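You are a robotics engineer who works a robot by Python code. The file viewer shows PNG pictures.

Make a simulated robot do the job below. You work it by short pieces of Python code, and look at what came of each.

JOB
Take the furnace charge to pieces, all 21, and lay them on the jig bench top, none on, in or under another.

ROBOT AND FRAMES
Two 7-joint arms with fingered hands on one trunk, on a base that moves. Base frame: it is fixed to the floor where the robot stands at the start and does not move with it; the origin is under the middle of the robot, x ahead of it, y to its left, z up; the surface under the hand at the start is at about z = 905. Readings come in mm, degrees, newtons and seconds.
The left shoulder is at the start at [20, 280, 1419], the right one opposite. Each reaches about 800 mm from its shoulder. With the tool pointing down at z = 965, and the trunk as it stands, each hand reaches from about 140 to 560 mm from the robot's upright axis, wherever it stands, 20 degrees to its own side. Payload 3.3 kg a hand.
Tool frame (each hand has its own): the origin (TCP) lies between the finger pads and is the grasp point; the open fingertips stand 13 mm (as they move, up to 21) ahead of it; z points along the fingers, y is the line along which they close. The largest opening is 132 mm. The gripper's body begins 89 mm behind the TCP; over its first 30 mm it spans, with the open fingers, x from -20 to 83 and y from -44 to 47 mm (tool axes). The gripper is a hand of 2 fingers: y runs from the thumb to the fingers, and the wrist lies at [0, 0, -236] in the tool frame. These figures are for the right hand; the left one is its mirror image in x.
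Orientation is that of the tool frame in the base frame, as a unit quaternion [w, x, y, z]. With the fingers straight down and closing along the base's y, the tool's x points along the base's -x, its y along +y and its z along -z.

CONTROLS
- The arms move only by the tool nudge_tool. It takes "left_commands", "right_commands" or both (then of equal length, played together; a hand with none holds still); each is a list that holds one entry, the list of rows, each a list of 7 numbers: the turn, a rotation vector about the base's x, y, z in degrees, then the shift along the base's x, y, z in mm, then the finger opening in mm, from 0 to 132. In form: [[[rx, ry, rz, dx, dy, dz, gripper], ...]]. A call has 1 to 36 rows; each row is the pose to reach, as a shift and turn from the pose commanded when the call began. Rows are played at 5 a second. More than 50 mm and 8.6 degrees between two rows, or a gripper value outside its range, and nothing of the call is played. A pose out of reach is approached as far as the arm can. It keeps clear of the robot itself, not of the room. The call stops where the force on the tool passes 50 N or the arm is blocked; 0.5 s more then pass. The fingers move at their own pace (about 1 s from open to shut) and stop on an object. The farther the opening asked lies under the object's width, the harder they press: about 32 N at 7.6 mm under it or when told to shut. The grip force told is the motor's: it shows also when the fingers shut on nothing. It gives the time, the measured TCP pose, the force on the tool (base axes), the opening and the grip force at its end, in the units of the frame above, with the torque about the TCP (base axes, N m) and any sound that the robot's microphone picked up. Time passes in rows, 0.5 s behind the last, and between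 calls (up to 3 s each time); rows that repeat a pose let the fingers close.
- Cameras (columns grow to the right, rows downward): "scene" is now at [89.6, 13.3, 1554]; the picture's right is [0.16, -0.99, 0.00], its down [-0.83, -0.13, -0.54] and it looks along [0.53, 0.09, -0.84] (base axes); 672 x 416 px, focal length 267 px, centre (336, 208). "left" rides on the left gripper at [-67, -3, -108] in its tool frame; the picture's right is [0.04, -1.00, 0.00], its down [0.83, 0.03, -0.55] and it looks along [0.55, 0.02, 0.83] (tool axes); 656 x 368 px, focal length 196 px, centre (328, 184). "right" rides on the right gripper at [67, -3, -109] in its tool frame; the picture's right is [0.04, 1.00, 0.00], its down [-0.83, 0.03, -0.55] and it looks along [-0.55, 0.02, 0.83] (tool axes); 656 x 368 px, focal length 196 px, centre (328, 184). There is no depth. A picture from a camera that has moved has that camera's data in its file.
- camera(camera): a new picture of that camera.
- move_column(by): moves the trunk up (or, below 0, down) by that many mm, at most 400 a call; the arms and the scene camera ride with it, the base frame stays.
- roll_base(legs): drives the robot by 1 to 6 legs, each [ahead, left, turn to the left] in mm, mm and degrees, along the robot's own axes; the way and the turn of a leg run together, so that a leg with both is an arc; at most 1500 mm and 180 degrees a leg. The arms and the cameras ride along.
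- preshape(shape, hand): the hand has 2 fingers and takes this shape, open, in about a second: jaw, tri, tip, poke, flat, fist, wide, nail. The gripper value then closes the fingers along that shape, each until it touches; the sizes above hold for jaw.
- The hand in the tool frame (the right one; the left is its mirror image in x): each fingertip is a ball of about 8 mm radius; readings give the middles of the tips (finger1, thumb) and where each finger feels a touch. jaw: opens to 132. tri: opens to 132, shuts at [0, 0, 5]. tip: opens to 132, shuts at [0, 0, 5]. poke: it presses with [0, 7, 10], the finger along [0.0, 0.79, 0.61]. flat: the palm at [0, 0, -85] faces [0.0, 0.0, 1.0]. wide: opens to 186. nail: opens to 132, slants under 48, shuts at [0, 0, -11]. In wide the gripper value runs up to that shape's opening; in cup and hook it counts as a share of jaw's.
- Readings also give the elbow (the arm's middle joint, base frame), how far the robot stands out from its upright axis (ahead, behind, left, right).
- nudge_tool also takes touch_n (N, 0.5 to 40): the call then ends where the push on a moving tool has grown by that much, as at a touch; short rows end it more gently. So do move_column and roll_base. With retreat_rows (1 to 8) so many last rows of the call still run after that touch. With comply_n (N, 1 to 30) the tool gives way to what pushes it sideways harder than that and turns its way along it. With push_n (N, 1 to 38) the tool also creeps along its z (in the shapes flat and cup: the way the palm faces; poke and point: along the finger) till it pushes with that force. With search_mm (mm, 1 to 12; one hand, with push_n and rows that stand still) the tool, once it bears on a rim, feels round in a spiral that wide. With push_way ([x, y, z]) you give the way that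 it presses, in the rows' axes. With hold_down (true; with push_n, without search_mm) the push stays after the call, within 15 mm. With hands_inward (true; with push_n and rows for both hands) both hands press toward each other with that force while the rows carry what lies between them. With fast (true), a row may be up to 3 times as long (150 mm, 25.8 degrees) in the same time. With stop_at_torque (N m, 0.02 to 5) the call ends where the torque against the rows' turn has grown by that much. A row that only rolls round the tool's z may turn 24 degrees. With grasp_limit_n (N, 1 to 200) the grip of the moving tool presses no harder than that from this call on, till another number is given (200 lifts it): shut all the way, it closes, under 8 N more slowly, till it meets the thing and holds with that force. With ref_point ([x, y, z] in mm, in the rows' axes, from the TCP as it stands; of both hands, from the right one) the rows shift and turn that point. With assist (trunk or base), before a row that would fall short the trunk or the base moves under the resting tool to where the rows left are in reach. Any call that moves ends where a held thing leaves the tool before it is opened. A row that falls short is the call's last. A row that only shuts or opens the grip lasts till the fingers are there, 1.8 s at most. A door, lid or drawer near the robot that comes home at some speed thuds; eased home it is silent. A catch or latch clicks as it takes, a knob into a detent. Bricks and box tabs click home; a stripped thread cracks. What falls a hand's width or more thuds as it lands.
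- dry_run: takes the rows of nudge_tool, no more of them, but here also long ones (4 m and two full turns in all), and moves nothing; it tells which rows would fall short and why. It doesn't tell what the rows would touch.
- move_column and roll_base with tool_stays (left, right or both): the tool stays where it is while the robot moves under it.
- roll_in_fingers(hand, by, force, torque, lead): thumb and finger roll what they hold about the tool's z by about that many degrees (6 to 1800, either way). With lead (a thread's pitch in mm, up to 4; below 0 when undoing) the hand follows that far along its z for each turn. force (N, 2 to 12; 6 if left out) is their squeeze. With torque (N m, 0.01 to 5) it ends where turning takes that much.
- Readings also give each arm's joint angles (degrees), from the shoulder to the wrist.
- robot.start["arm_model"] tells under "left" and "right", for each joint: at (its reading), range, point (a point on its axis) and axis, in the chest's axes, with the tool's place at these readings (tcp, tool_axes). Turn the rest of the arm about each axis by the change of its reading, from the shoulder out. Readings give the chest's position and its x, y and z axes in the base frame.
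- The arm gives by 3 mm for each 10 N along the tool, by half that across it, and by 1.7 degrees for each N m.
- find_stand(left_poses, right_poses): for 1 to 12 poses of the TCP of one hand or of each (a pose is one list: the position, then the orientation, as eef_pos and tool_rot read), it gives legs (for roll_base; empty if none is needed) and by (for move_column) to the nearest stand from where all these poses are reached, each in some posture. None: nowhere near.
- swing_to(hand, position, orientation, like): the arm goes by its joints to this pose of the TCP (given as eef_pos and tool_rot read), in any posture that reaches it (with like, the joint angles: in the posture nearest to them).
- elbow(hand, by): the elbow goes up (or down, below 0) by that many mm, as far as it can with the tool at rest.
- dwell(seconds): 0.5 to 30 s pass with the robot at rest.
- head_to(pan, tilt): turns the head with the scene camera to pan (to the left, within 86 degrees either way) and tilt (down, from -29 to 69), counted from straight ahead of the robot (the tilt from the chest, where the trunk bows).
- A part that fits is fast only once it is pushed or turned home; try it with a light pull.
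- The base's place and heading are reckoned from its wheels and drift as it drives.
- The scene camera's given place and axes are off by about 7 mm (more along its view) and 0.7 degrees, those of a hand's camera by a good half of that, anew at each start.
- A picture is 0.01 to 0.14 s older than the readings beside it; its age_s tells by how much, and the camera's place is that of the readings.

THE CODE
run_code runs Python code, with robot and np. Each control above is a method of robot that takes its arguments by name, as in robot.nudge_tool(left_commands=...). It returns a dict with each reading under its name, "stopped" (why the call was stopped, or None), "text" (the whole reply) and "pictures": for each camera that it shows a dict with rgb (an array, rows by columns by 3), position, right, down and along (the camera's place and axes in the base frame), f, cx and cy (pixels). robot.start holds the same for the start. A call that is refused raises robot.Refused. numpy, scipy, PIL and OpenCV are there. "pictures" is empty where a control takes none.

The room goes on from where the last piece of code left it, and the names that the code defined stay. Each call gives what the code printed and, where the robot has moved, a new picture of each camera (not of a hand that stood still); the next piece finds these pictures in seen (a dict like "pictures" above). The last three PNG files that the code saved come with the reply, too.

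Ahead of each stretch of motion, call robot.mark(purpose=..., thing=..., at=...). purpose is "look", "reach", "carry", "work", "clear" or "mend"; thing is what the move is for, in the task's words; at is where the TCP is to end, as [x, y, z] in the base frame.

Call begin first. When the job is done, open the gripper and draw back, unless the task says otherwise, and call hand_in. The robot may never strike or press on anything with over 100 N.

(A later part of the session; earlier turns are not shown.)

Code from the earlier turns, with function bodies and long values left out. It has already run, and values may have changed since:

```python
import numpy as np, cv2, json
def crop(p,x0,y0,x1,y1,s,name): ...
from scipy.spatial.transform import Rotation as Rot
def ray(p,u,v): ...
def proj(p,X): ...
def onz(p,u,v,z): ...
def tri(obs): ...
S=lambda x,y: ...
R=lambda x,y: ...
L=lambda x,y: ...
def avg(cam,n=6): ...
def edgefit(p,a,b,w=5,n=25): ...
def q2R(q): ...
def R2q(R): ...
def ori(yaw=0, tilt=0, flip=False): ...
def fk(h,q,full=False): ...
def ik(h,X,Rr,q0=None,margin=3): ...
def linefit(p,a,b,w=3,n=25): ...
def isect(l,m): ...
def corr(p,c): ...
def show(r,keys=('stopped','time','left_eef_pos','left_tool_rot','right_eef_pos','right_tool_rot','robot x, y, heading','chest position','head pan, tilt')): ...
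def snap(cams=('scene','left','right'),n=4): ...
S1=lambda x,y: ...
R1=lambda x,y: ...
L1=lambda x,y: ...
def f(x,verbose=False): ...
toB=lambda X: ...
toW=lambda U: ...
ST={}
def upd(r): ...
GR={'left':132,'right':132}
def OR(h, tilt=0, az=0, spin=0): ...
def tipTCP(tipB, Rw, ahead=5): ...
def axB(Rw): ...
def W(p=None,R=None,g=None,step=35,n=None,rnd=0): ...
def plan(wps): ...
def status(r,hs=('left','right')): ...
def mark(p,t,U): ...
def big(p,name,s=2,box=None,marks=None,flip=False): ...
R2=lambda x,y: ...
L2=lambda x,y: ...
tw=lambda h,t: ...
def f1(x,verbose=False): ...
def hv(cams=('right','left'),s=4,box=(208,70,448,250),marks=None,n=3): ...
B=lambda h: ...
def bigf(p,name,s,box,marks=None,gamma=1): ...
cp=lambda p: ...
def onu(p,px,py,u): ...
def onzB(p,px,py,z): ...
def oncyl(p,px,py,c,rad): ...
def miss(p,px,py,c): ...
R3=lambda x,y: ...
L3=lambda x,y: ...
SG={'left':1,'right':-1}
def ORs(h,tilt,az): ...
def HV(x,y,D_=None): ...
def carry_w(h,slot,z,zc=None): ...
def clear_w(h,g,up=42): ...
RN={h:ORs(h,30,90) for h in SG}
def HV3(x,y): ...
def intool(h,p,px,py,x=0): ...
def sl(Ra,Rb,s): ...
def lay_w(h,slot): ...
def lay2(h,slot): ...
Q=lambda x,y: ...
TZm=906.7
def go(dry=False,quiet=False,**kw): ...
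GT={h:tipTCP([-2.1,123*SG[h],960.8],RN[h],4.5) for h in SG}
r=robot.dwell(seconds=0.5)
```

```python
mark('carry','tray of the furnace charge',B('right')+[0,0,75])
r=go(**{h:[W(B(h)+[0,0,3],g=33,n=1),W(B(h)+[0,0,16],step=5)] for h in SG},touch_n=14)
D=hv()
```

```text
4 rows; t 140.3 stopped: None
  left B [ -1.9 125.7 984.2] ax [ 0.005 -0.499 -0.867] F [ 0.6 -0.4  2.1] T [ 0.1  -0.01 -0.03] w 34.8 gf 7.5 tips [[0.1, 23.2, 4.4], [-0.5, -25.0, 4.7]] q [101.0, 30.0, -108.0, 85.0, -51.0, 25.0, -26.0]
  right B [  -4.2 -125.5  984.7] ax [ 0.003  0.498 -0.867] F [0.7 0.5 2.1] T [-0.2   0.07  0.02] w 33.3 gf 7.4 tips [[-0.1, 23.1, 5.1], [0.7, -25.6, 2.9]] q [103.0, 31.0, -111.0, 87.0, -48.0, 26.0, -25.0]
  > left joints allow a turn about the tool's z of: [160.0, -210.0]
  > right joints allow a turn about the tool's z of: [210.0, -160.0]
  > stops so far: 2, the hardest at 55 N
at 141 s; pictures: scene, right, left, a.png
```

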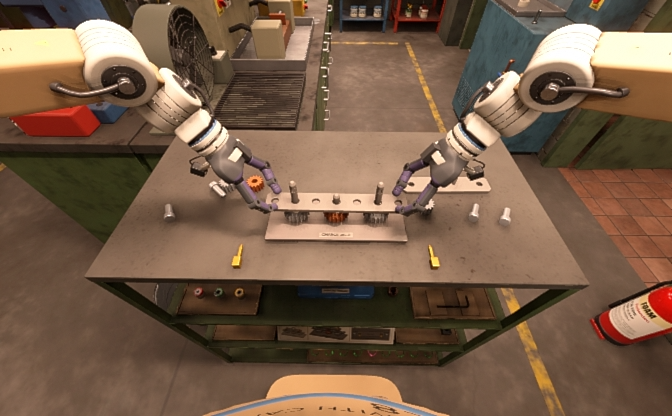

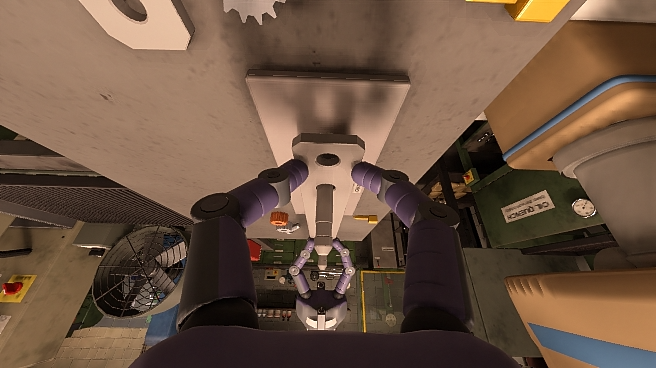

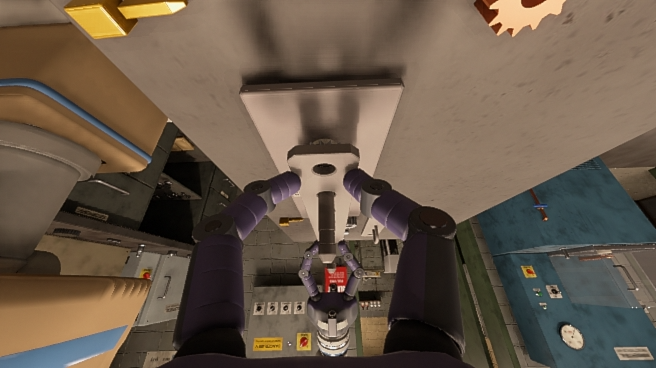

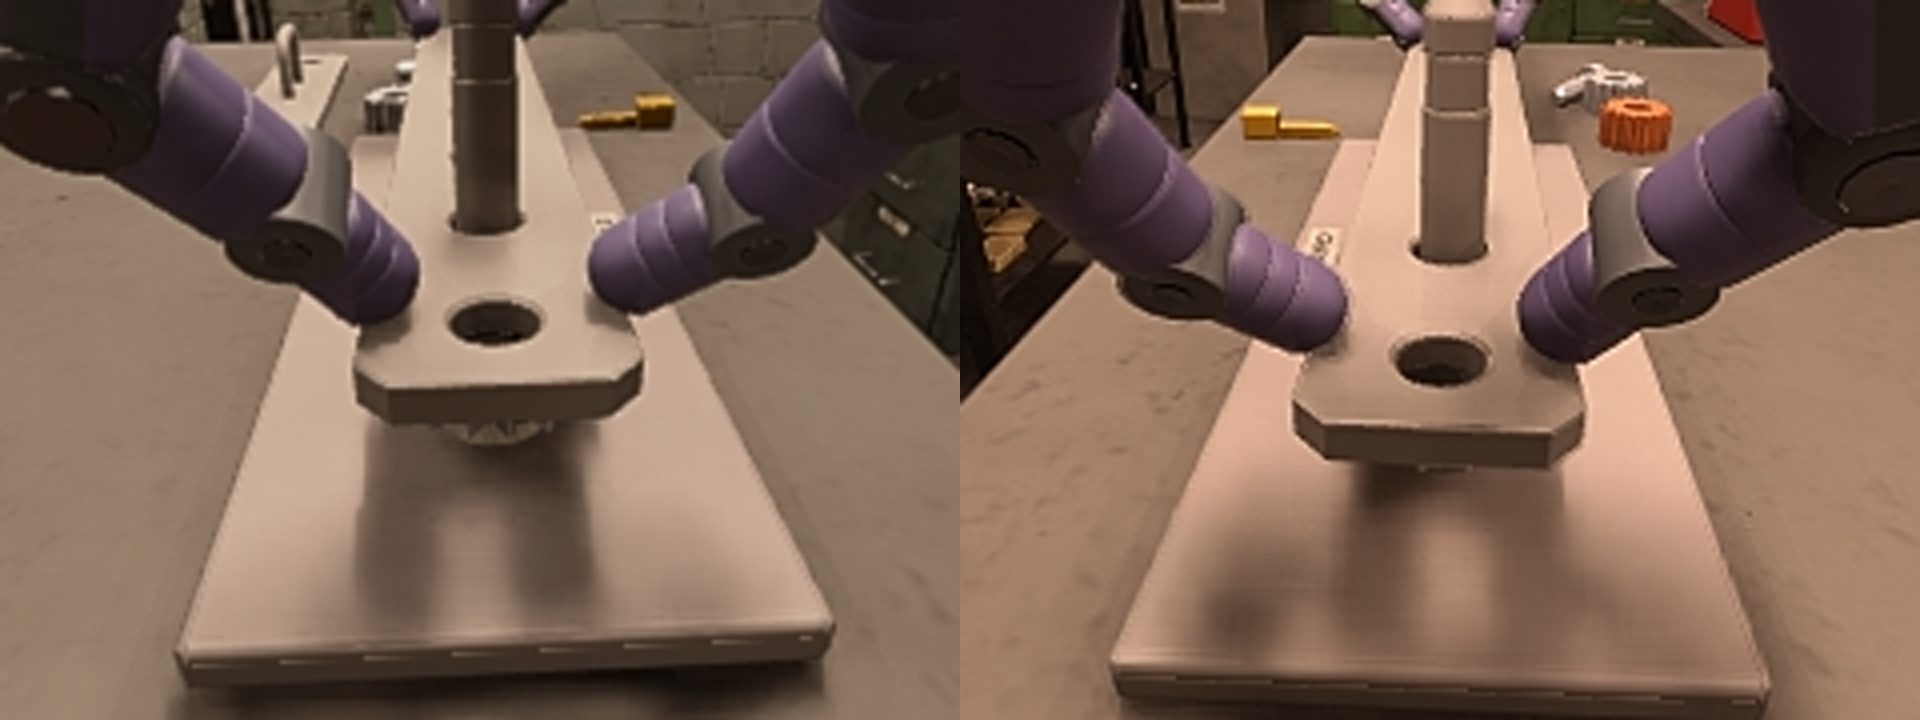

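```python
print({h:B(h).round(1) for h in SG})
r=robot.dwell(seconds=0.5);status(r);print(r['text'])
D=hv()
print(onzB(*HV(495,322),975.5),onzB(*HV(1443,360),975.5))
bigf(snap(('scene',))['scene'],'c.png',9,(256,170,416,250))
```

```text
{'left': array([ -2. , 125.4, 982.1]), 'right': array([  -2.9, -125.4,  982.3])}
t 141.5 stopped: None
  left B [ -1.5 125.6 984.7] ax [ 0.004 -0.498 -0.867] F [-0.8  4.1 12.3] T [-0.08 -0.06  0.05] w 29.8 gf 0.8 tips [[0.0, 22.9, 5.2], [0.1, -23.3, 4.8]] q [101.0, 29.0, -108.0, 85.0, -51.0, 26.0, -26.0]
  right B [  -2.6 -125.4  985.3] ax [ 0.001  0.497 -0.868] F [-0.6 -3.  13.3] T [ 0.13 -0.09 -0.05] w 29.9 gf 0.4 tips [[-0.1, 23.1, 5.1], [0.2, -22.8, 5.4]] q [103.0, 30.0, -111.0, 87.0, -48.0, 26.0, -25.0]
  > left_mean force: [-1.21, 1.96, 8.15]
  > left_touch: [[-1.4, 22.6, 13.2], -]
  > right_mean force: [-0.15, -1.61, 9.41]
  > right_touch: [[1.8, 22.5, 13.3], -]
  > stops so far: 2, the hardest at 55 N
time: 141.5
left_eef_pos: [471.4, 191.4, 984.7]
left_tool_rot: [0.152, 0.776, -0.575, 0.208]
left_wrist_force: [-2.0, 3.7, 12.3]
left_mean force: [-1.21, 1.96, 8.15]
left_ft_torque: [-0.06, -0.08, 0.05]
left_grip_width: 29.8
left_finger_force: 0.8
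left_shape: jaw
left_fingertips: [[0.0, 22.9, 5.2], [0.1, -23.3, 4.8]]
left_touch: [[-1.4, 22.6, 13.2], -]
left_joint angles: [101.4, 29.4, -108.1, 85.0, -50.9, 25.6, -26.3]
left_elbow: [225.1, 409.2, 1289.3]
right_eef_pos: [542.9, -49.2, 985.3]
right_tool_rot: [-0.154, 0.776, -0.576, -0.206]
right_wrist_force: [0.3, -3.0, 13.3]
right_mean force: [-0.15, -1.61, 9.41]
right_ft_torque: [0.15, -0.05, -0.05]
right_grip_width: 29.9
right_finger_force: 0.4
right_shape: jaw
right_fingertips: [[-0.1, 23.1, 5.1], [0.2, -22.8, 5.4]]
right_touch: [[1.8, 22.5, 13.3], -]
right_joint angles: [103.1, 30.5, -111.0, 86.7, -48.4, 26.3, -25.0]
right_elbow: [459.5, -365.1, 1292.7]
trunk travel left (down, up): [-529.0, 232.0]
robot x, y, heading: [69.3, -57.4, 17.1]
stands out: [521.0, 301.0, 472.0, 479.0]
chest position: [77.1, -57.1, 1247.3]
chest axes: [[0.9562, 0.2924, -0.0168], [-0.2924, 0.9563, 0.0], [0.016, 0.0049, 0.9999]]
head pan, tilt: [0.1, 49.9]
stops so far: 2, the hardest at 55 N
[9.000e-01 1.321e+02 9.755e+02] [  -3.1 -130.4  975.5]
at 142 s; pictures: scene, a.png, c.png
```

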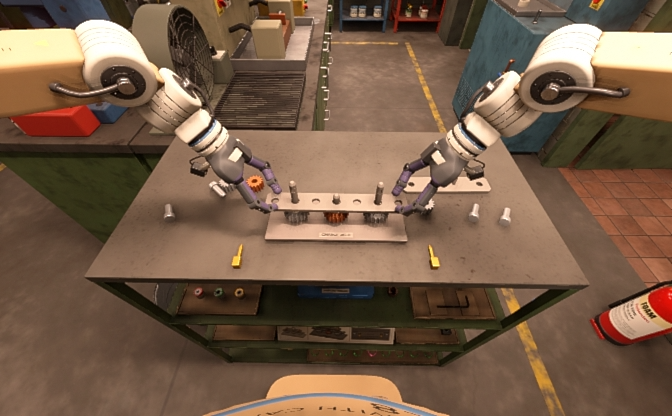

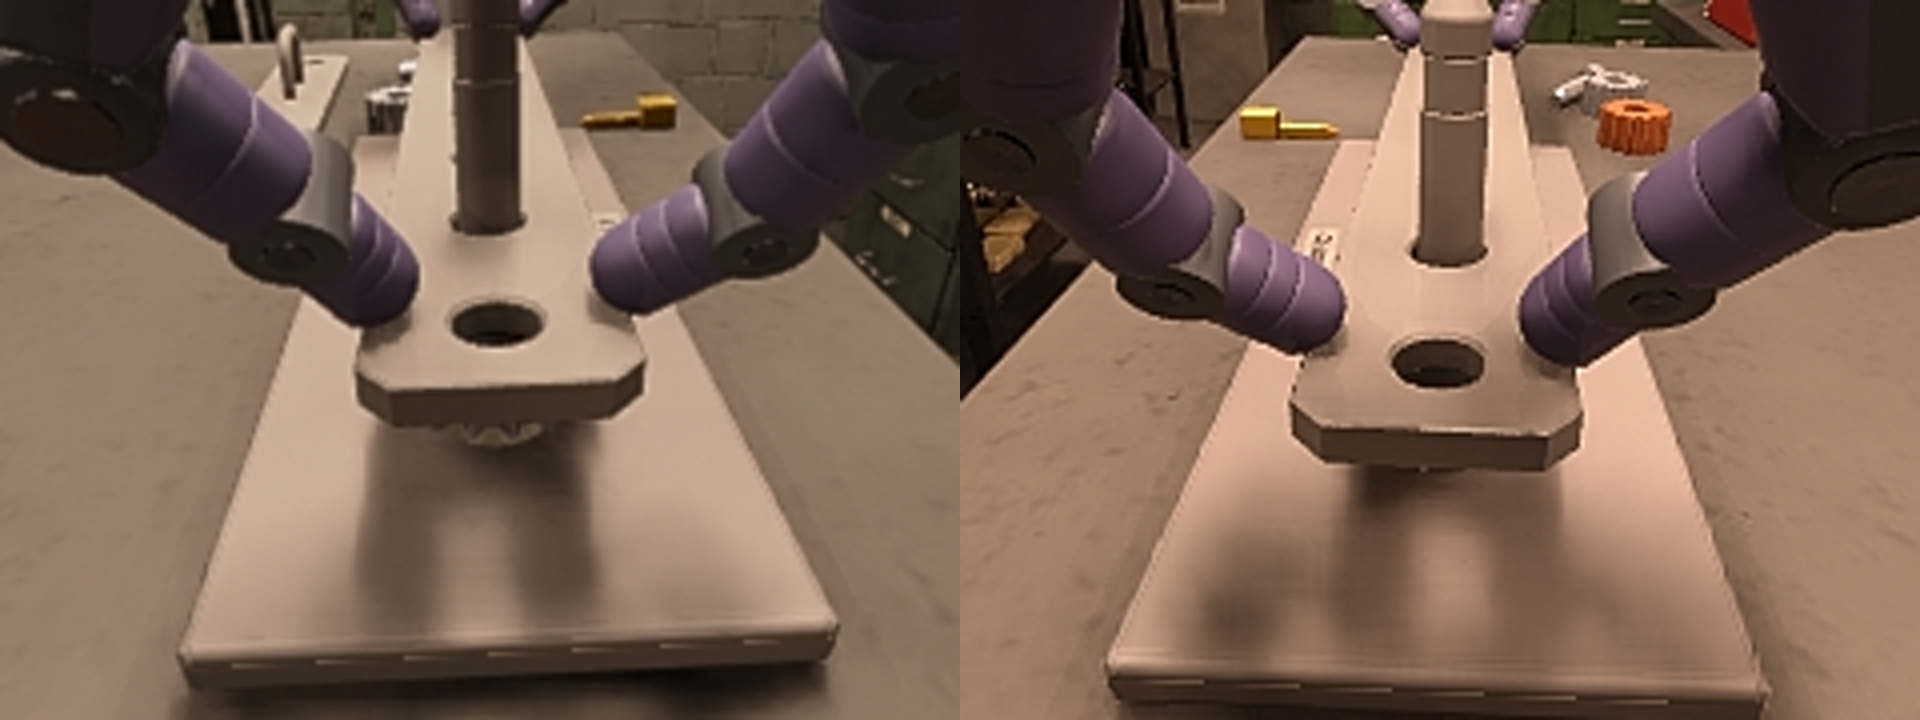

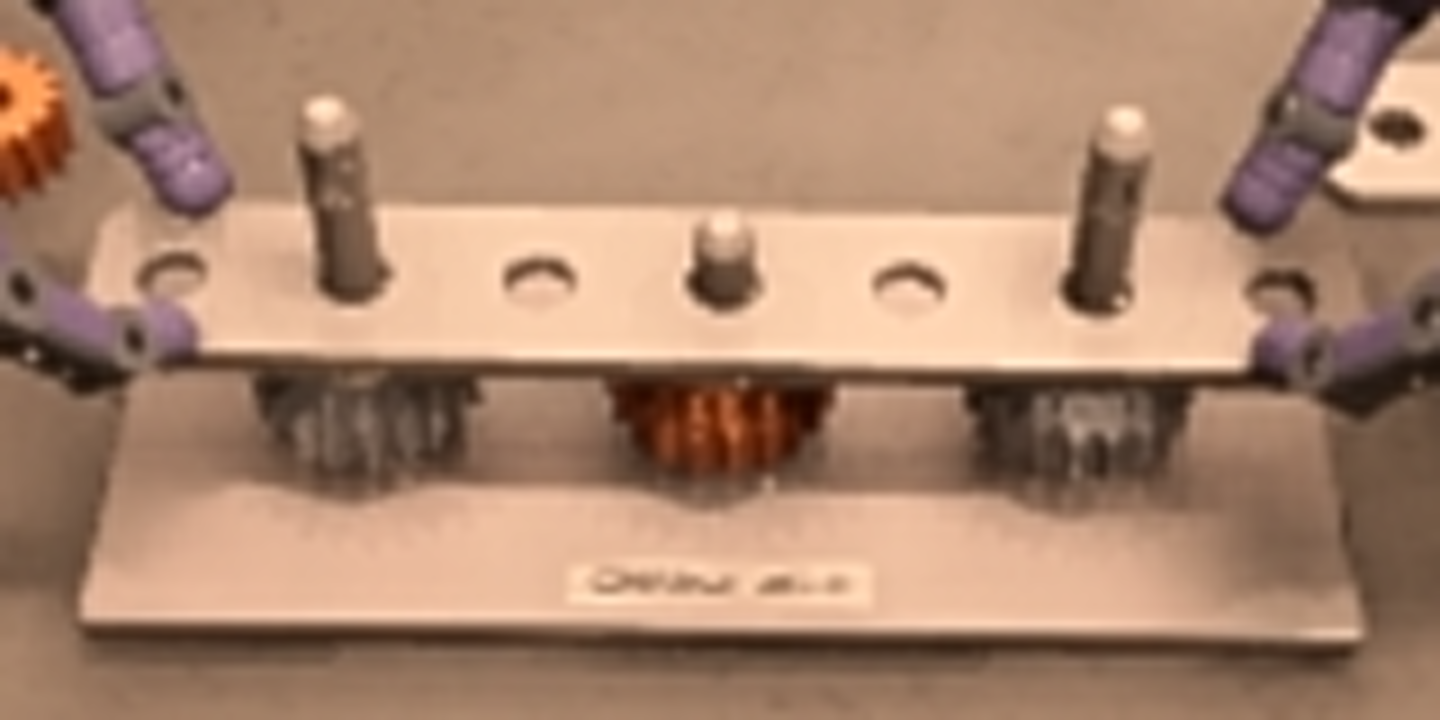

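```python
for h in SG: ST[h]['p']=toW([-2.1,125.2*SG[h],980.8])
GT={h:tipTCP([-2.1,121.5*SG[h],951.5],RN[h],5) for h in SG}
mark('mend','tray of the furnace charge',GT['right'])
r=go(**{h:[W([-2.1,125*SG[h],988],g=45,n=1),W(g=58,n=1),W(n=2),W(GT[h],step=9),W(n=1),W(g=18,n=4),W(n=3)] for h in SG})
D=hv()
```

```text
16 rows; t 147.4 stopped: None
  left B [-4.000e-01  1.244e+02  9.546e+02] ax [ 0.002 -0.499 -0.867] F [ 3.6 -0.1 -0.6] T [ 0.01 -0.   -0.01] w 19.0 gf 6.5 tips [[0.4, 11.8, 3.2], [-0.3, -16.0, 2.7]] q [98.0, 29.0, -109.0, 85.0, -49.0, 23.0, -28.0]
  right B [  -2.5 -126.4  954.8] ax [-0.005  0.497 -0.868] F [ 3.  -0.7 -0.1] T [-0.02  0.09 -0.01] w 16.4 gf 1.0 tips [[-0.6, 14.7, 5.2], [-0.6, -18.1, 5.1]] q [100.0, 30.0, -112.0, 86.0, -46.0, 24.0, -26.0]
  > left_mean force: [1.51, 0.31, -0.53]
  > left_touch: [[2.0, 23.6, -12.6], [1.4, -21.8, -15.0]]
  > right_mean force: [1.93, 0.63, -0.11]
  > right_touch: [-, [-0.3, -22.7, -10.9]]
  > left joints allow a turn about the tool's z of: [160.0, -220.0]
  > right joints allow a turn about the tool's z of: [220.0, -160.0]
  > stops so far: 2, the hardest at 55 N
at 147 s; pictures: scene, right, left, a.png
```

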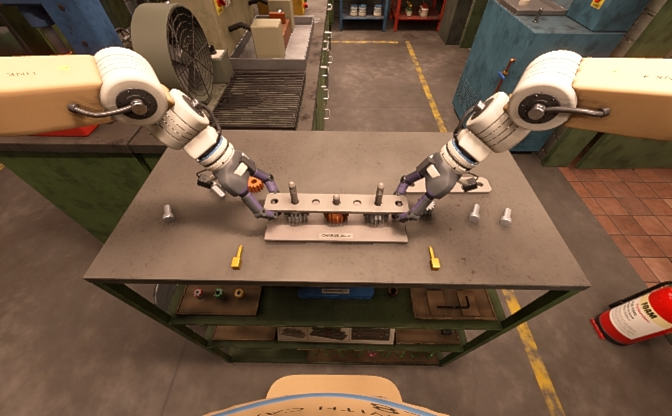

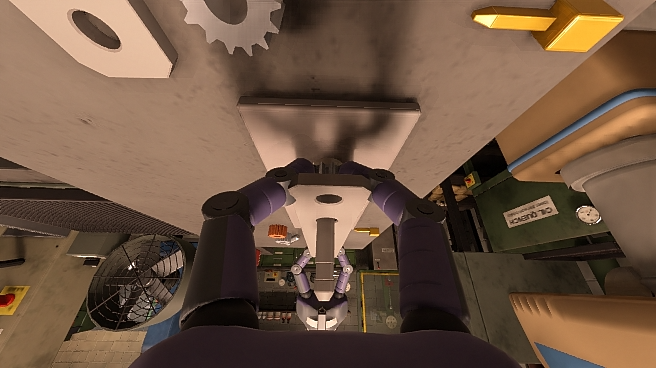

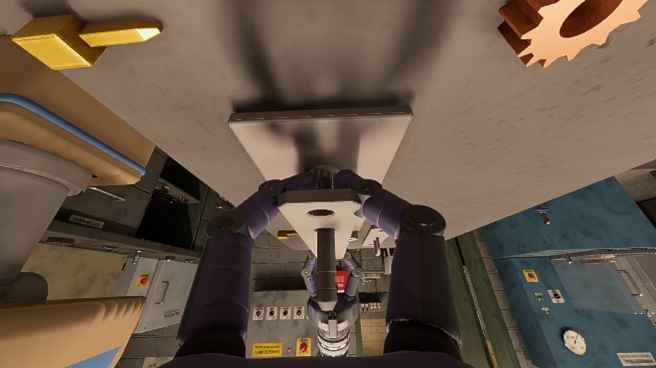

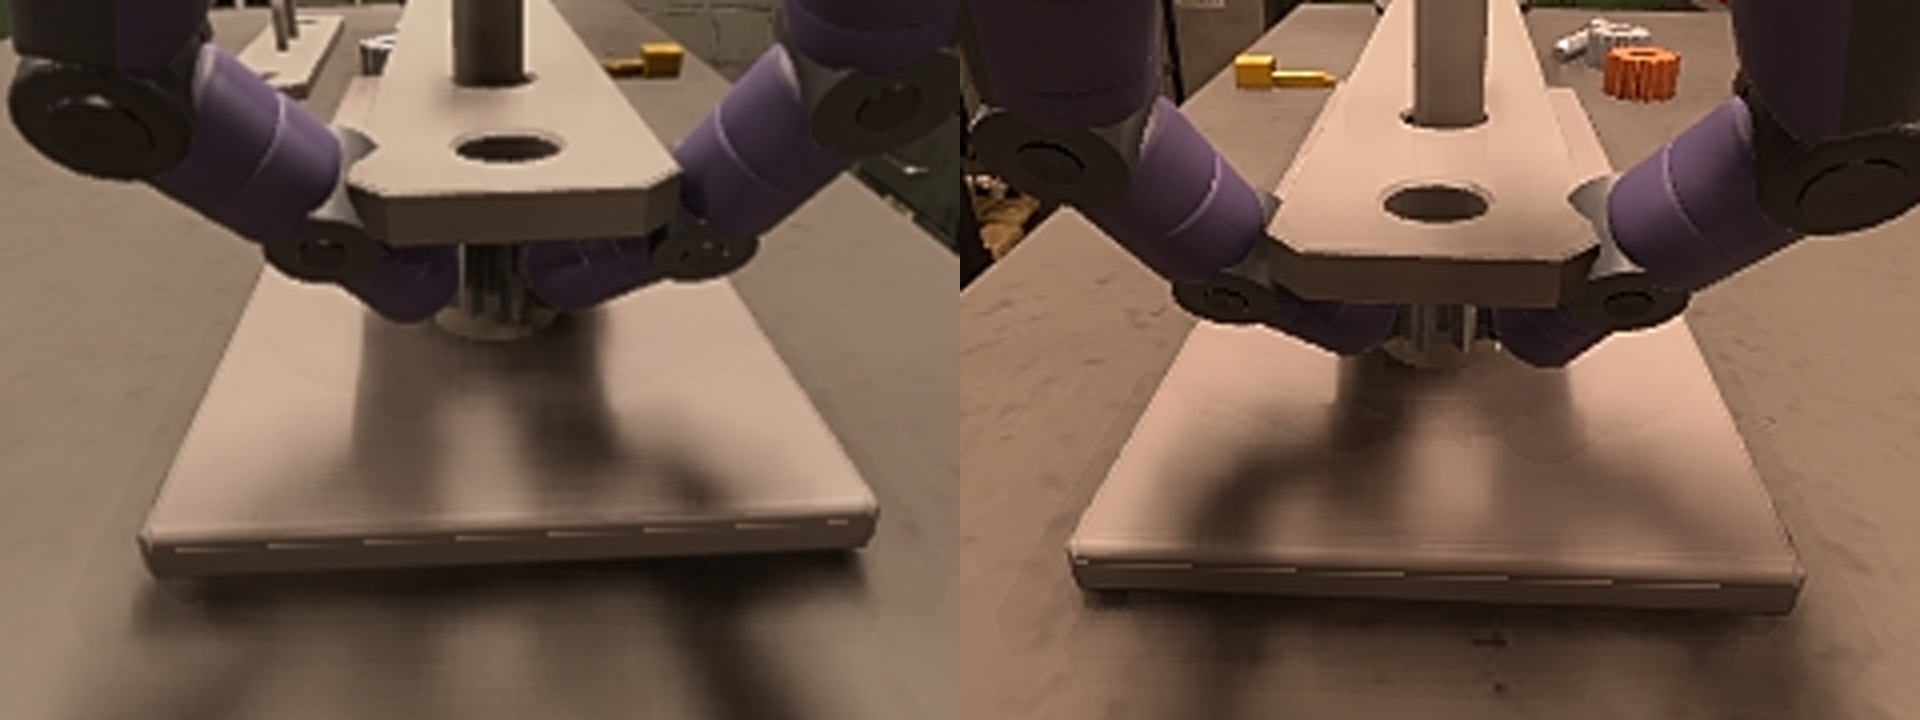

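```python
mark('carry','tray of the furnace charge',B('right')+[0,0,76])
z=955.6
r=go(**{h:[W(B(h)*[1,1,0]+[1.2,0,z+6],step=4),W(B(h)*[1,1,0]+[1.2,0,z+76],step=7)] for h in SG},touch_n=14)
D=hv()
```

```text
12 rows; t 151.2 stopped: None
  left B [4.0000e-01 1.2560e+02 1.0329e+03] ax [ 0.002 -0.499 -0.867] F [-0.4  0.7 -3.7] T [-0.03 -0.03  0.  ] w 18.5 gf 5.7 tips [[0.0, 16.3, 5.1], [0.0, -18.0, 4.7]] q [107.0, 30.0, -105.0, 86.0, -56.0, 29.0, -24.0]
  right B [  -2.5 -125.4 1031.1] ax [-0.004  0.497 -0.867] F [-0.6 -0.9 -3.4] T [0.06 0.02 0.02] w 18.2 gf 1.4 tips [[0.7, 14.2, 3.3], [-0.6, -18.1, 5.1]] q [108.0, 31.0, -108.0, 88.0, -54.0, 30.0, -23.0]
  > left_touch: [[1.2, 26.6, -12.2], [0.8, -18.9, -7.5]]
  > right_touch: [[-0.7, 26.1, -13.5], [-0.6, -19.7, -7.2]]
  > left joints allow a turn about the tool's z of: [170.0, -210.0]
  > right joints allow a turn about the tool's z of: [210.0, -170.0]
  > stops so far: 2, the hardest at 55 N
at 151 s; pictures: scene, right, left, a.png
```

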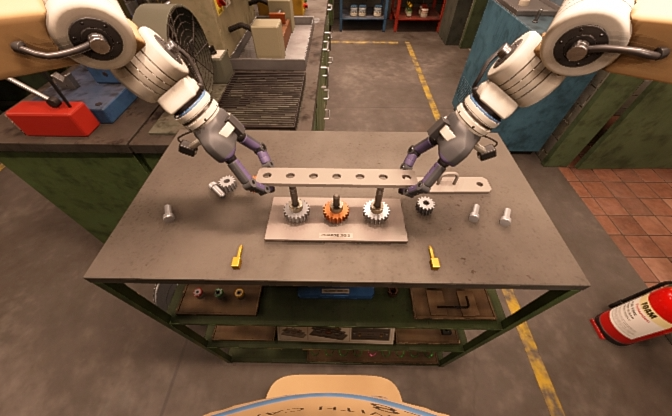

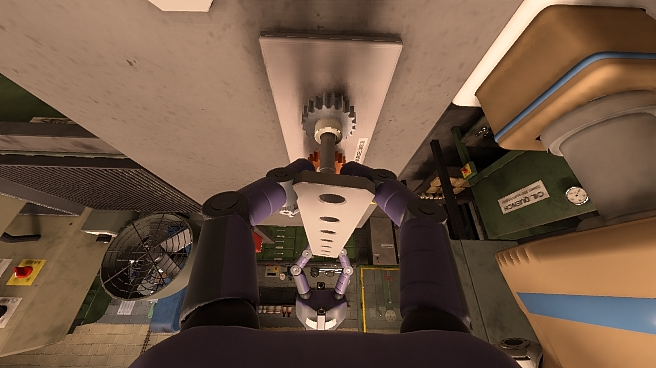

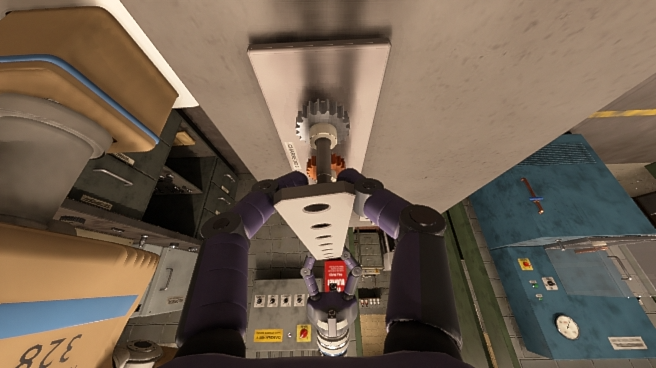

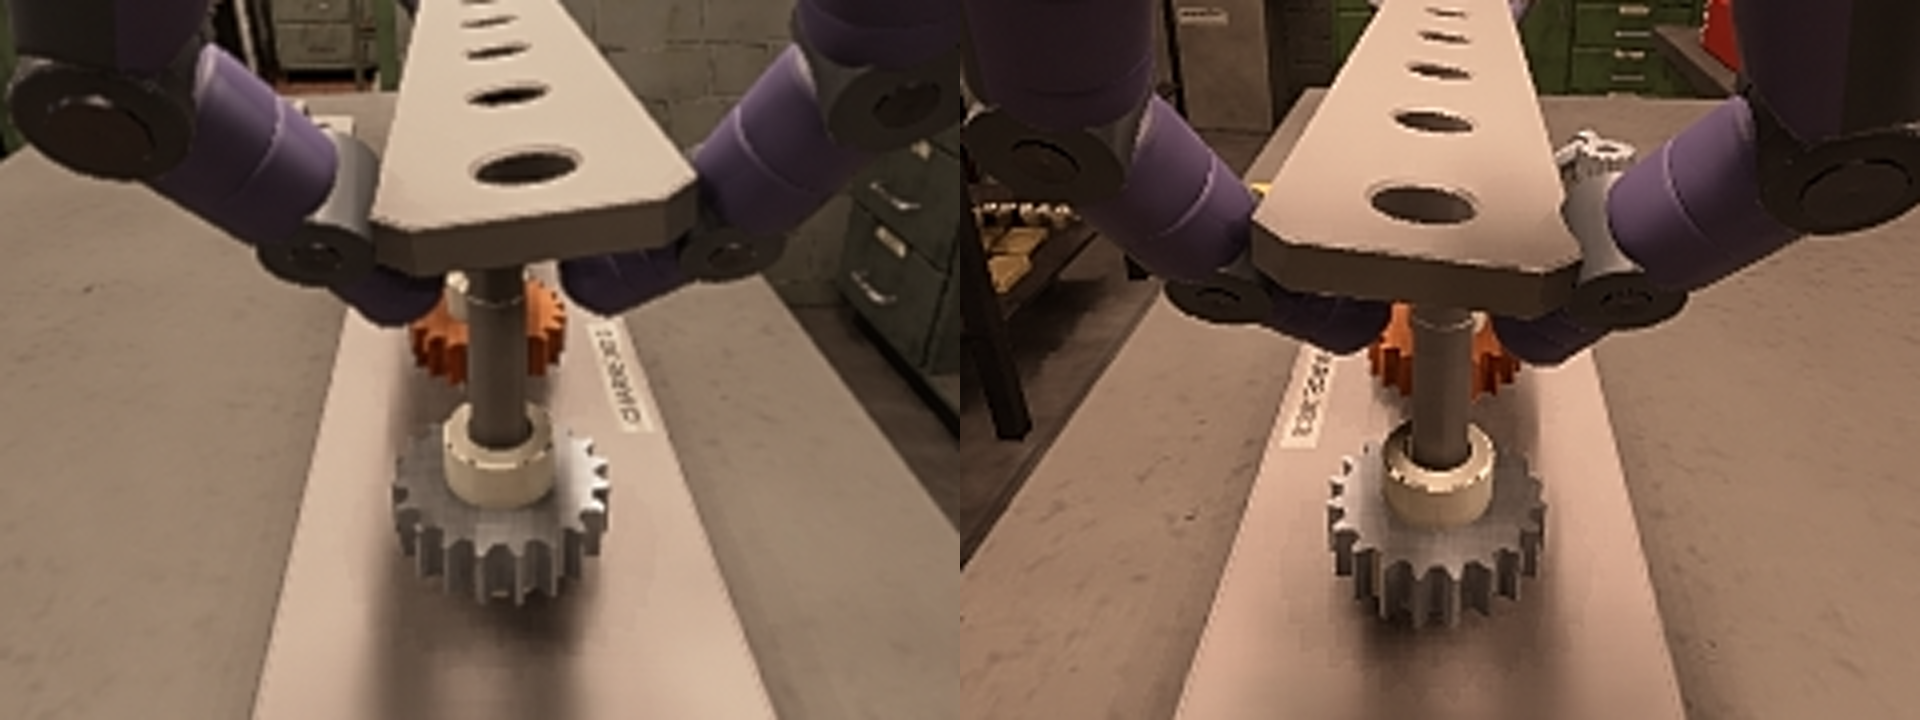

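```python
dv={h:B(h)[1] for h in SG}
w={h:[W([-14,dv[h],1034],step=12),W([-55,dv[h],1028],step=22,rnd=1),W([-100,dv[h],985],step=24,rnd=1),W([-105,dv[h],930],step=18),W([-105,dv[h],919.5],step=5)] for h in SG}
r=go(dry=True,**w)
if 'every row' in r['text']:
    mark('carry','tray of the furnace charge',[-105,dv['right'],919.5])
    r=go(**w)
D=hv()
```

```text
14 rows; every row is in reach
14 rows; t 154.5 stopped: None
  left B [-104.   124.6  920.7] ax [ 0.002 -0.499 -0.867] F [ 0.7 -1.1 -2.2] T [-0.01 -0.03  0.  ] w 19.1 gf 5.9 tips [[-0.5, 15.6, 4.8], [0.0, -16.8, 5.0]] q [92.0, 40.0, -107.0, 113.0, -46.0, 4.0, -19.0]
  right B [-106.9 -124.4  920.3] ax [-0.001  0.498 -0.867] F [ 0.7  1.2 -2.2] T [-0.   -0.04 -0.02] w 19.3 gf 3.8 tips [[0.7, 14.2, 3.3], [-0.6, -18.1, 5.1]] q [94.0, 41.0, -111.0, 114.0, -44.0, 4.0, -18.0]
  > left_touch: [[1.4, 26.6, -13.5], [-0.1, -18.9, -5.6]]
  > right_touch: [[-1.1, 26.0, -12.7], [-0.4, -20.2, -2.0]]
  > left joints allow a turn about the tool's z of: [160.0, -190.0]
  > right joints allow a turn about the tool's z of: [190.0, -160.0]
  > stops so far: 2, the hardest at 55 N
at 155 s; pictures: scene, right, left, a.png
```

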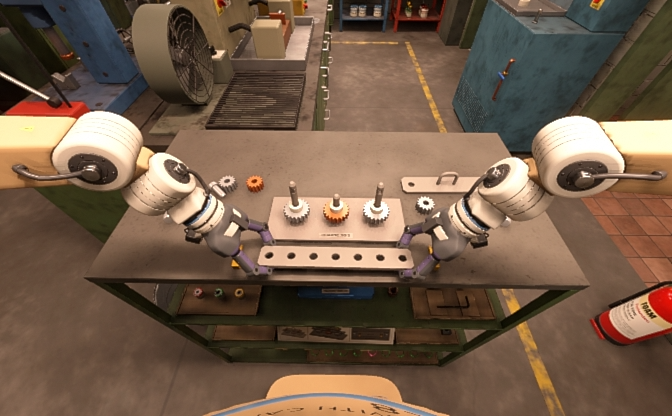

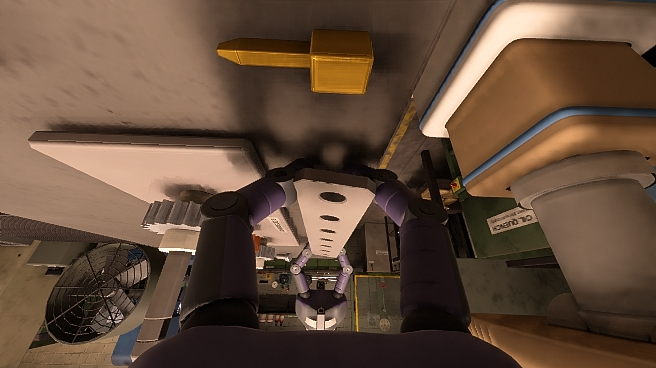

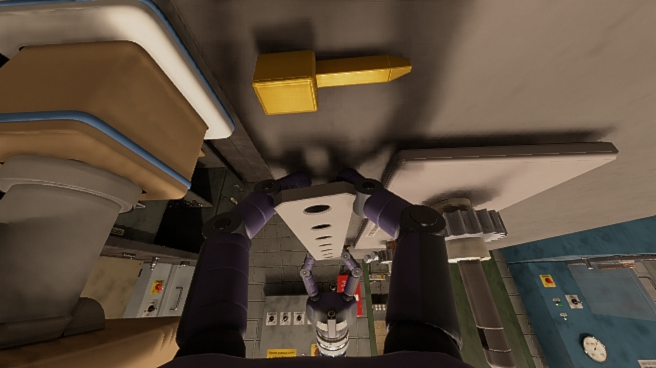

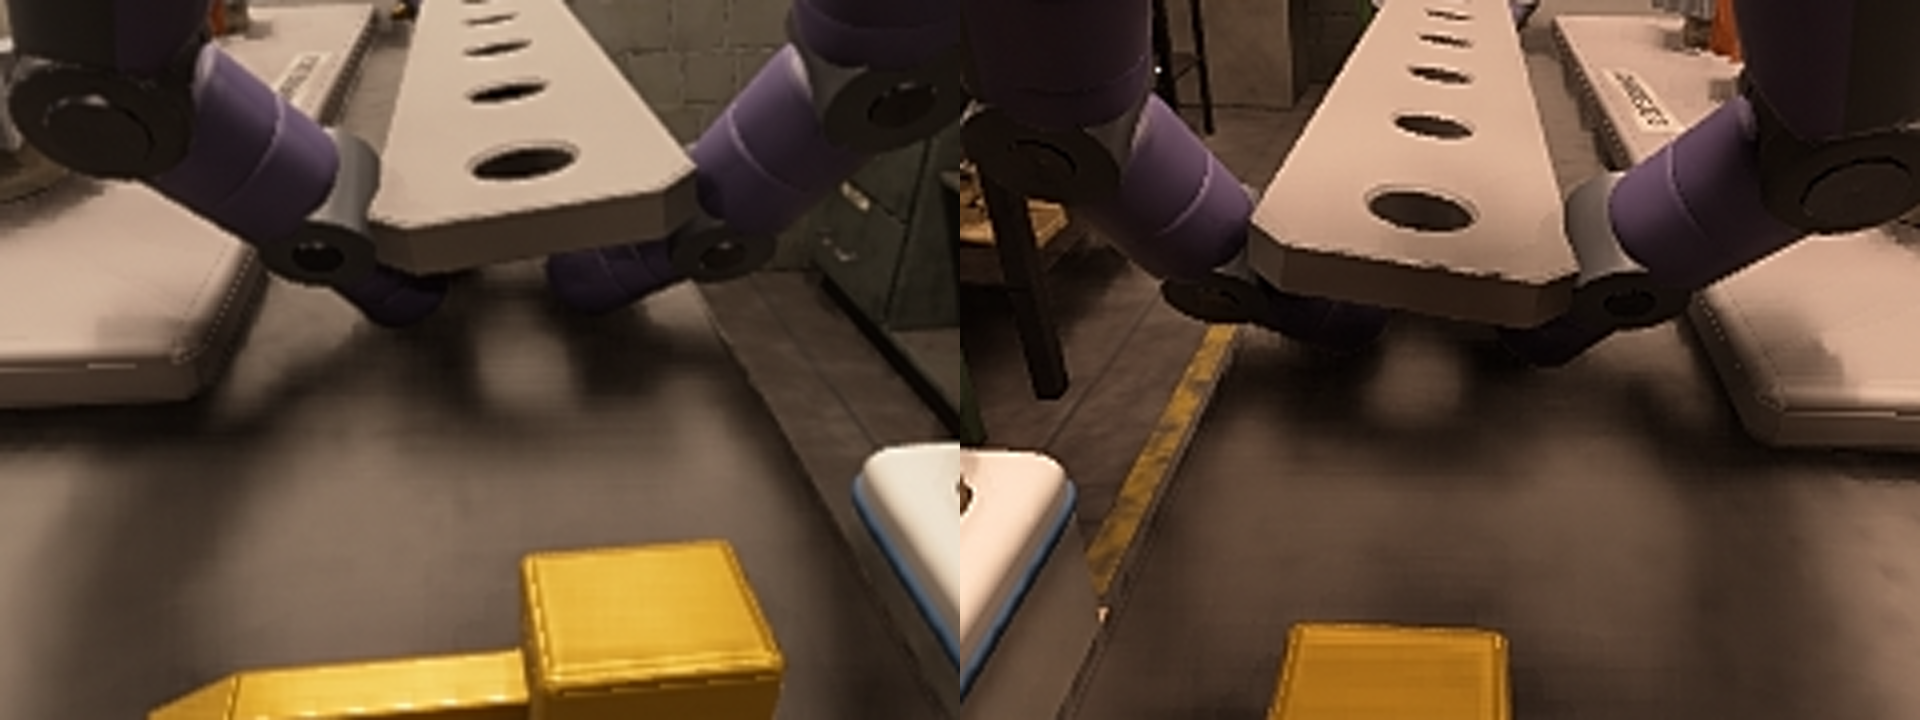

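```python
print({h:B(h).round(1) for h in SG})
print('edge L',onzB(*HV(700,283),TZm),onzB(*HV(880,570),TZm),'edge R',onzB(*HV(1237,335),TZm),onzB(*HV(1103,610),TZm))
print('jig L',onzB(*HV(195,372),917.5),onzB(*HV(250,245),917.5),'jig R',onzB(*HV(1750,410),917.5),onzB(*HV(1690,295),917.5))
print('tray L',onzB(*HV(368,215),940),onzB(*HV(694,165),944),'R',onzB(*HV(1252,222),944),onzB(*HV(1577,270),939))
P8=snap(('scene',));bigf(P8['scene'],'c.png',6,(220,170,460,300))
```

```text
{'left': array([-105. ,  124. ,  919.5]), 'right': array([-105. , -124. ,  919.5])}
edge L [-141.8  110.8  906.7] [-142.2  180.4  906.7] edge R [-145.2 -115.2  906.7] [-145.7 -175.2  906.7]
jig L [-58.1 150.  917.5] [-56.6 108.3 917.5] jig R [ -63.1 -147.5  917.5] [ -63.1 -114.6  917.5]
tray L [-84.2 149.5 940. ] [-126.8  146.6  944. ] R [-131.6 -146.1  944. ] [ -89.6 -147.5  939. ]
at 155 s; pictures: c.png
```

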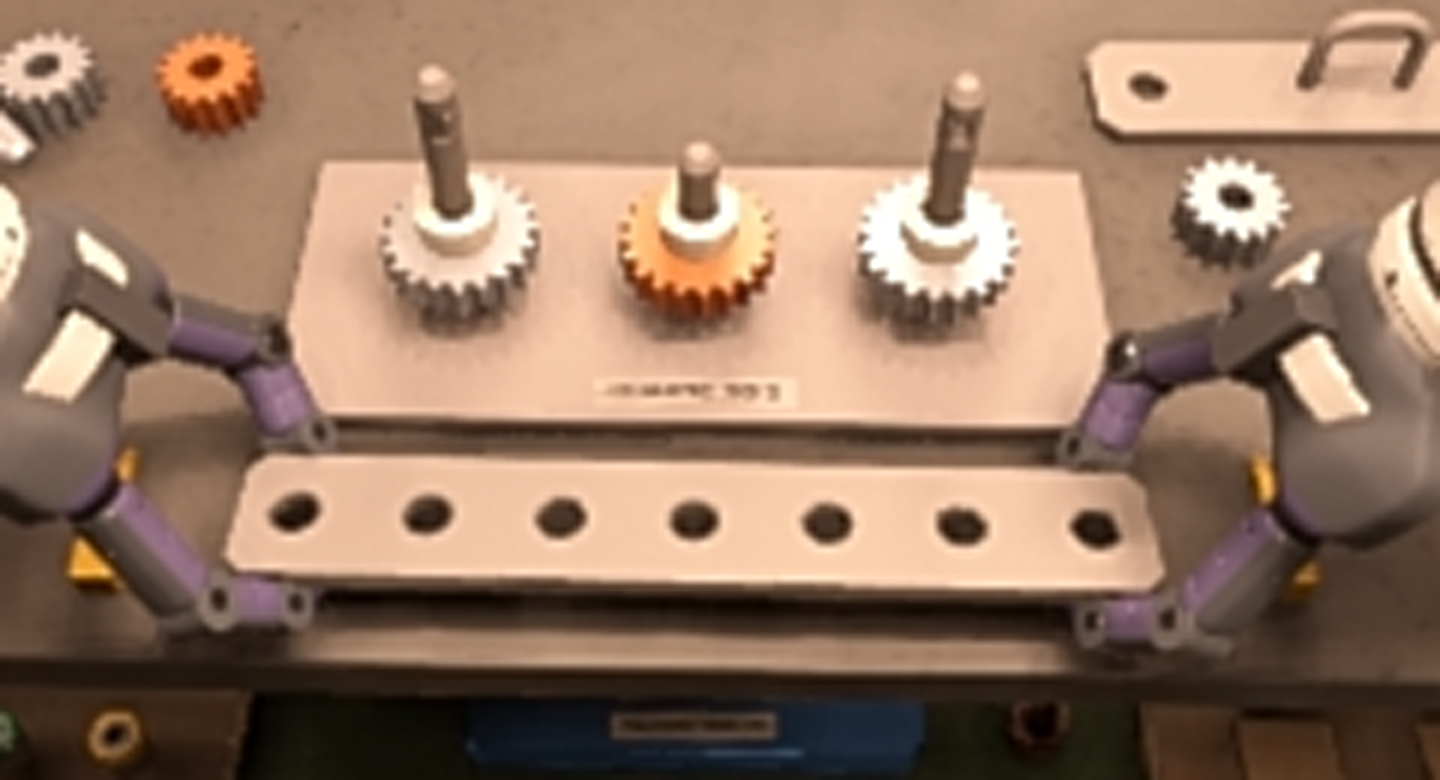

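```python
mark('clear','tray of the furnace charge',[-108,-145,960])
seq=[(-103,24,920),(-101.5,30,920.5),(-102,36,921),(-103.5,42,921),(-105.5,48,921),(-108,54,921)]
r=go(**{h:[W([u,dv[h],z],g=g,n=1) for u,g,z in seq] for h in SG})
D=hv()
P8=snap(('scene',));bigf(P8['scene'],'c.png',6,(220,170,460,300))
```

```text
6 rows; t 156.8 stopped: None
  left B [-106.   123.8  919.9] ax [ 0.002 -0.499 -0.867] F [ 0.2  0.4 -0.8] T [-0.02  0.02  0.02] w 54.4 gf 0.0 tips [[-0.2, 35.4, 4.8], [0.2, -36.9, 5.3]] q [92.0, 40.0, -108.0, 113.0, -46.0, 4.0, -19.0]
  right B [-107.5 -124.6  921. ] ax [-0.001  0.498 -0.867] F [ 0.3  0.5 -0.1] T [ 0.01 -0.02 -0.02] w 54.8 gf 0.2 tips [[-0.6, 36.0, 4.0], [-0.1, -36.5, 5.2]] q [95.0, 40.0, -113.0, 114.0, -42.0, 4.0, -18.0]
  > left joints allow a turn about the tool's z of: [160.0, -190.0]
  > right joints allow a turn about the tool's z of: [190.0, -160.0]
  > stops so far: 2, the hardest at 55 N
at 157 s; pictures: scene, right, left, a.png, c.png
```

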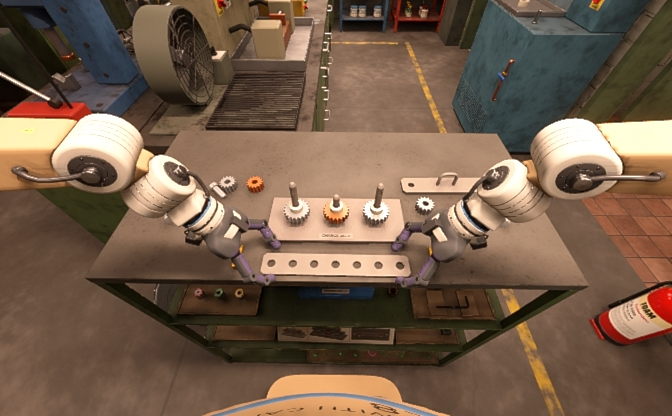

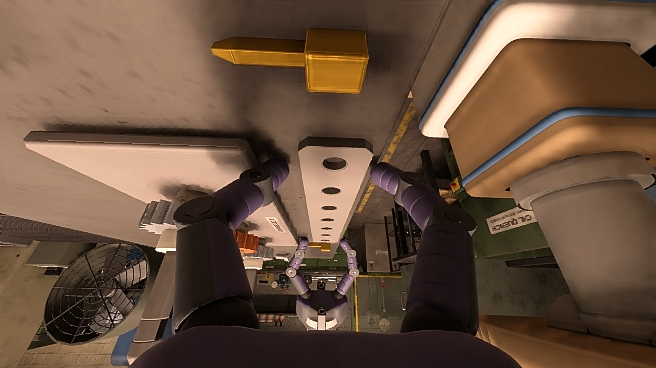

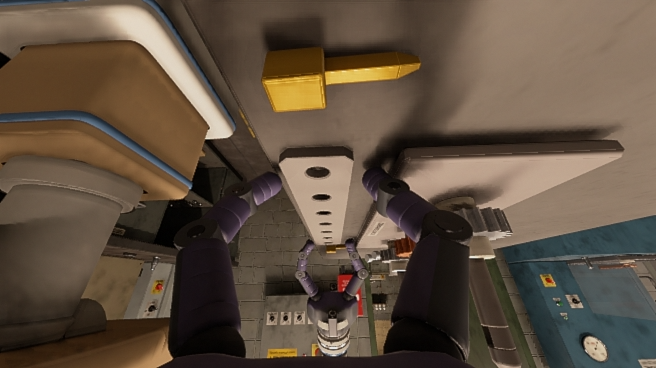

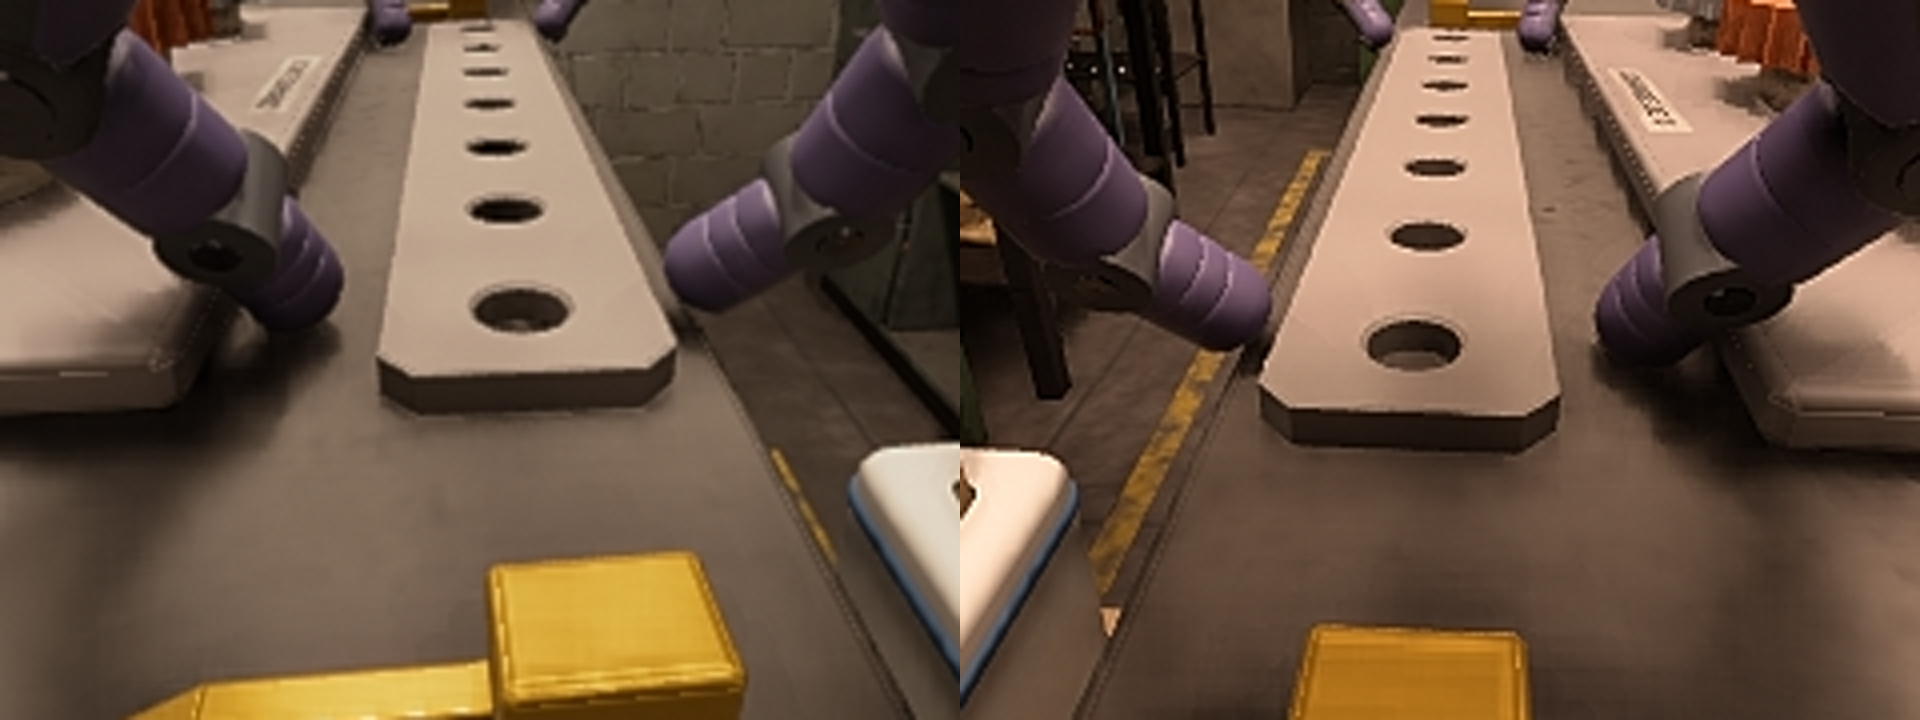

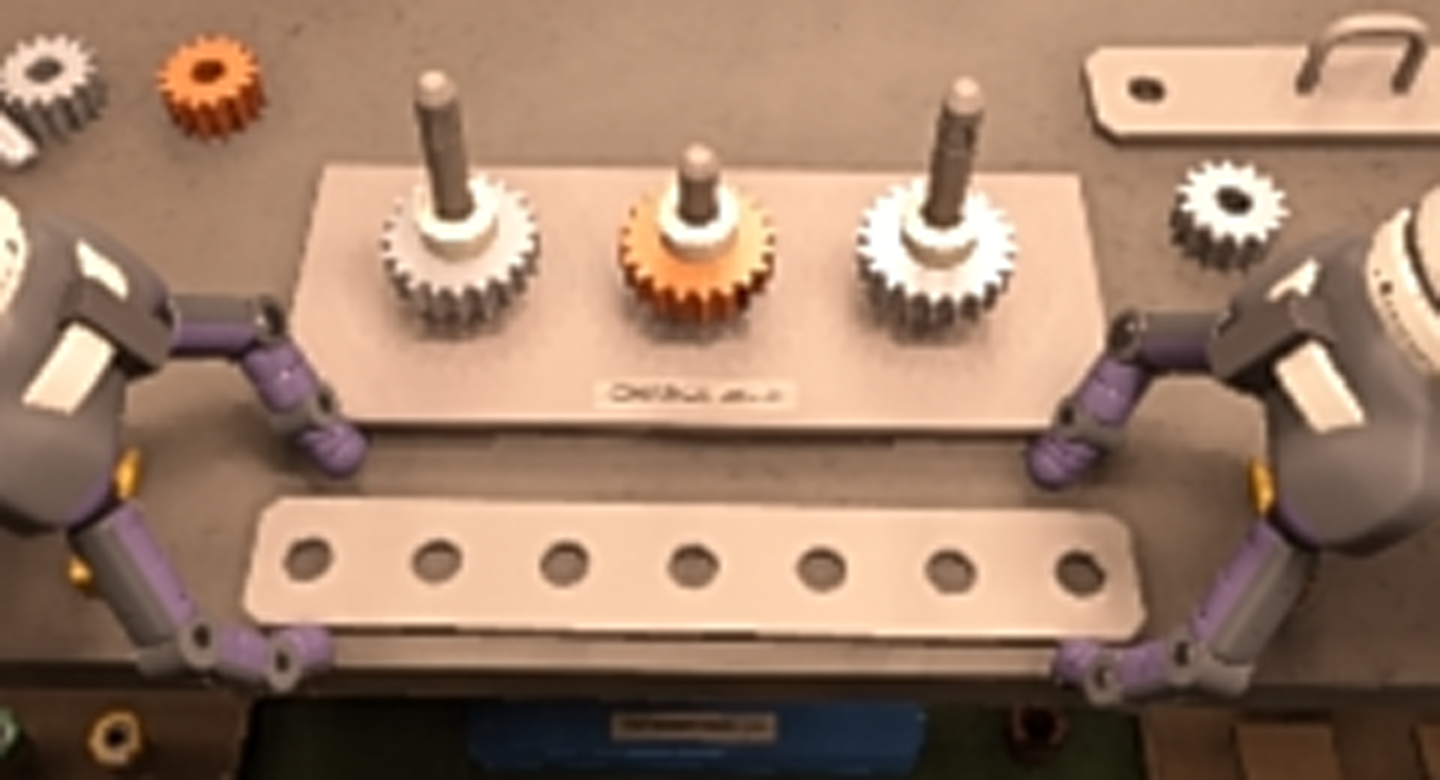

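```python
mark('clear','tray of the furnace charge',[-108,-138,955])
r=go(**{h:[W([-109,136*SG[h],955],step=18)] for h in SG},quiet=True);assert not r['stopped']
RP={h:ORs(h,28,40) for h in SG}
JP={'left':np.array([-1.3,85.3]),'right':np.array([-2.3,-85.3]),'mid':np.array([-1.3,0.0])}
G={h:tipTCP(np.r_[JP[h],958.3],RP[h]) for h in SG}
w={h:[W([-75,135*SG[h],1000],ORs(h,29,62),48,rnd=1),W(G[h]-axB(RP[h])*42,RP[h],42,rnd=1),W(G[h]+[0,0,3],step=14),W(G[h],n=1)] for h in SG}
r=go(dry=True,**w)
if 'every row' in r['text']:
    mark('reach','upper rings of the furnace charge',G['right'])
    r=go(**w)
D=hv()
```

```text
11 rows; every row is in reach
11 rows; t 161.1 stopped: None
  left B [ -2.1  86.7 963.2] ax [ 0.361 -0.299 -0.883] F [-0.2  0.8  0.9] T [-0.01  0.03  0.01] w 41.8 gf 0.0 tips [[0.1, 28.9, 4.5], [0.4, -30.5, 4.4]] q [100.0, 22.0, -104.0, 105.0, -56.0, -14.0, 41.0]
  right B [ -3.6 -86.6 964.1] ax [ 0.352  0.3   -0.887] F [-0.7  0.1  0.3] T [-0.02 -0.01  0.02] w 41.7 gf 0.1 tips [[0.1, 28.9, 4.3], [-0.9, -29.1, 5.9]] q [101.0, 23.0, -107.0, 106.0, -55.0, -13.0, 41.0]
  > left joints allow a turn about the tool's z of: [230.0, -140.0]
  > right joints allow a turn about the tool's z of: [140.0, -230.0]
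  > stops so far: 2, the hardest at 55 N
at 161 s; pictures: scene, right, left, a.png
```

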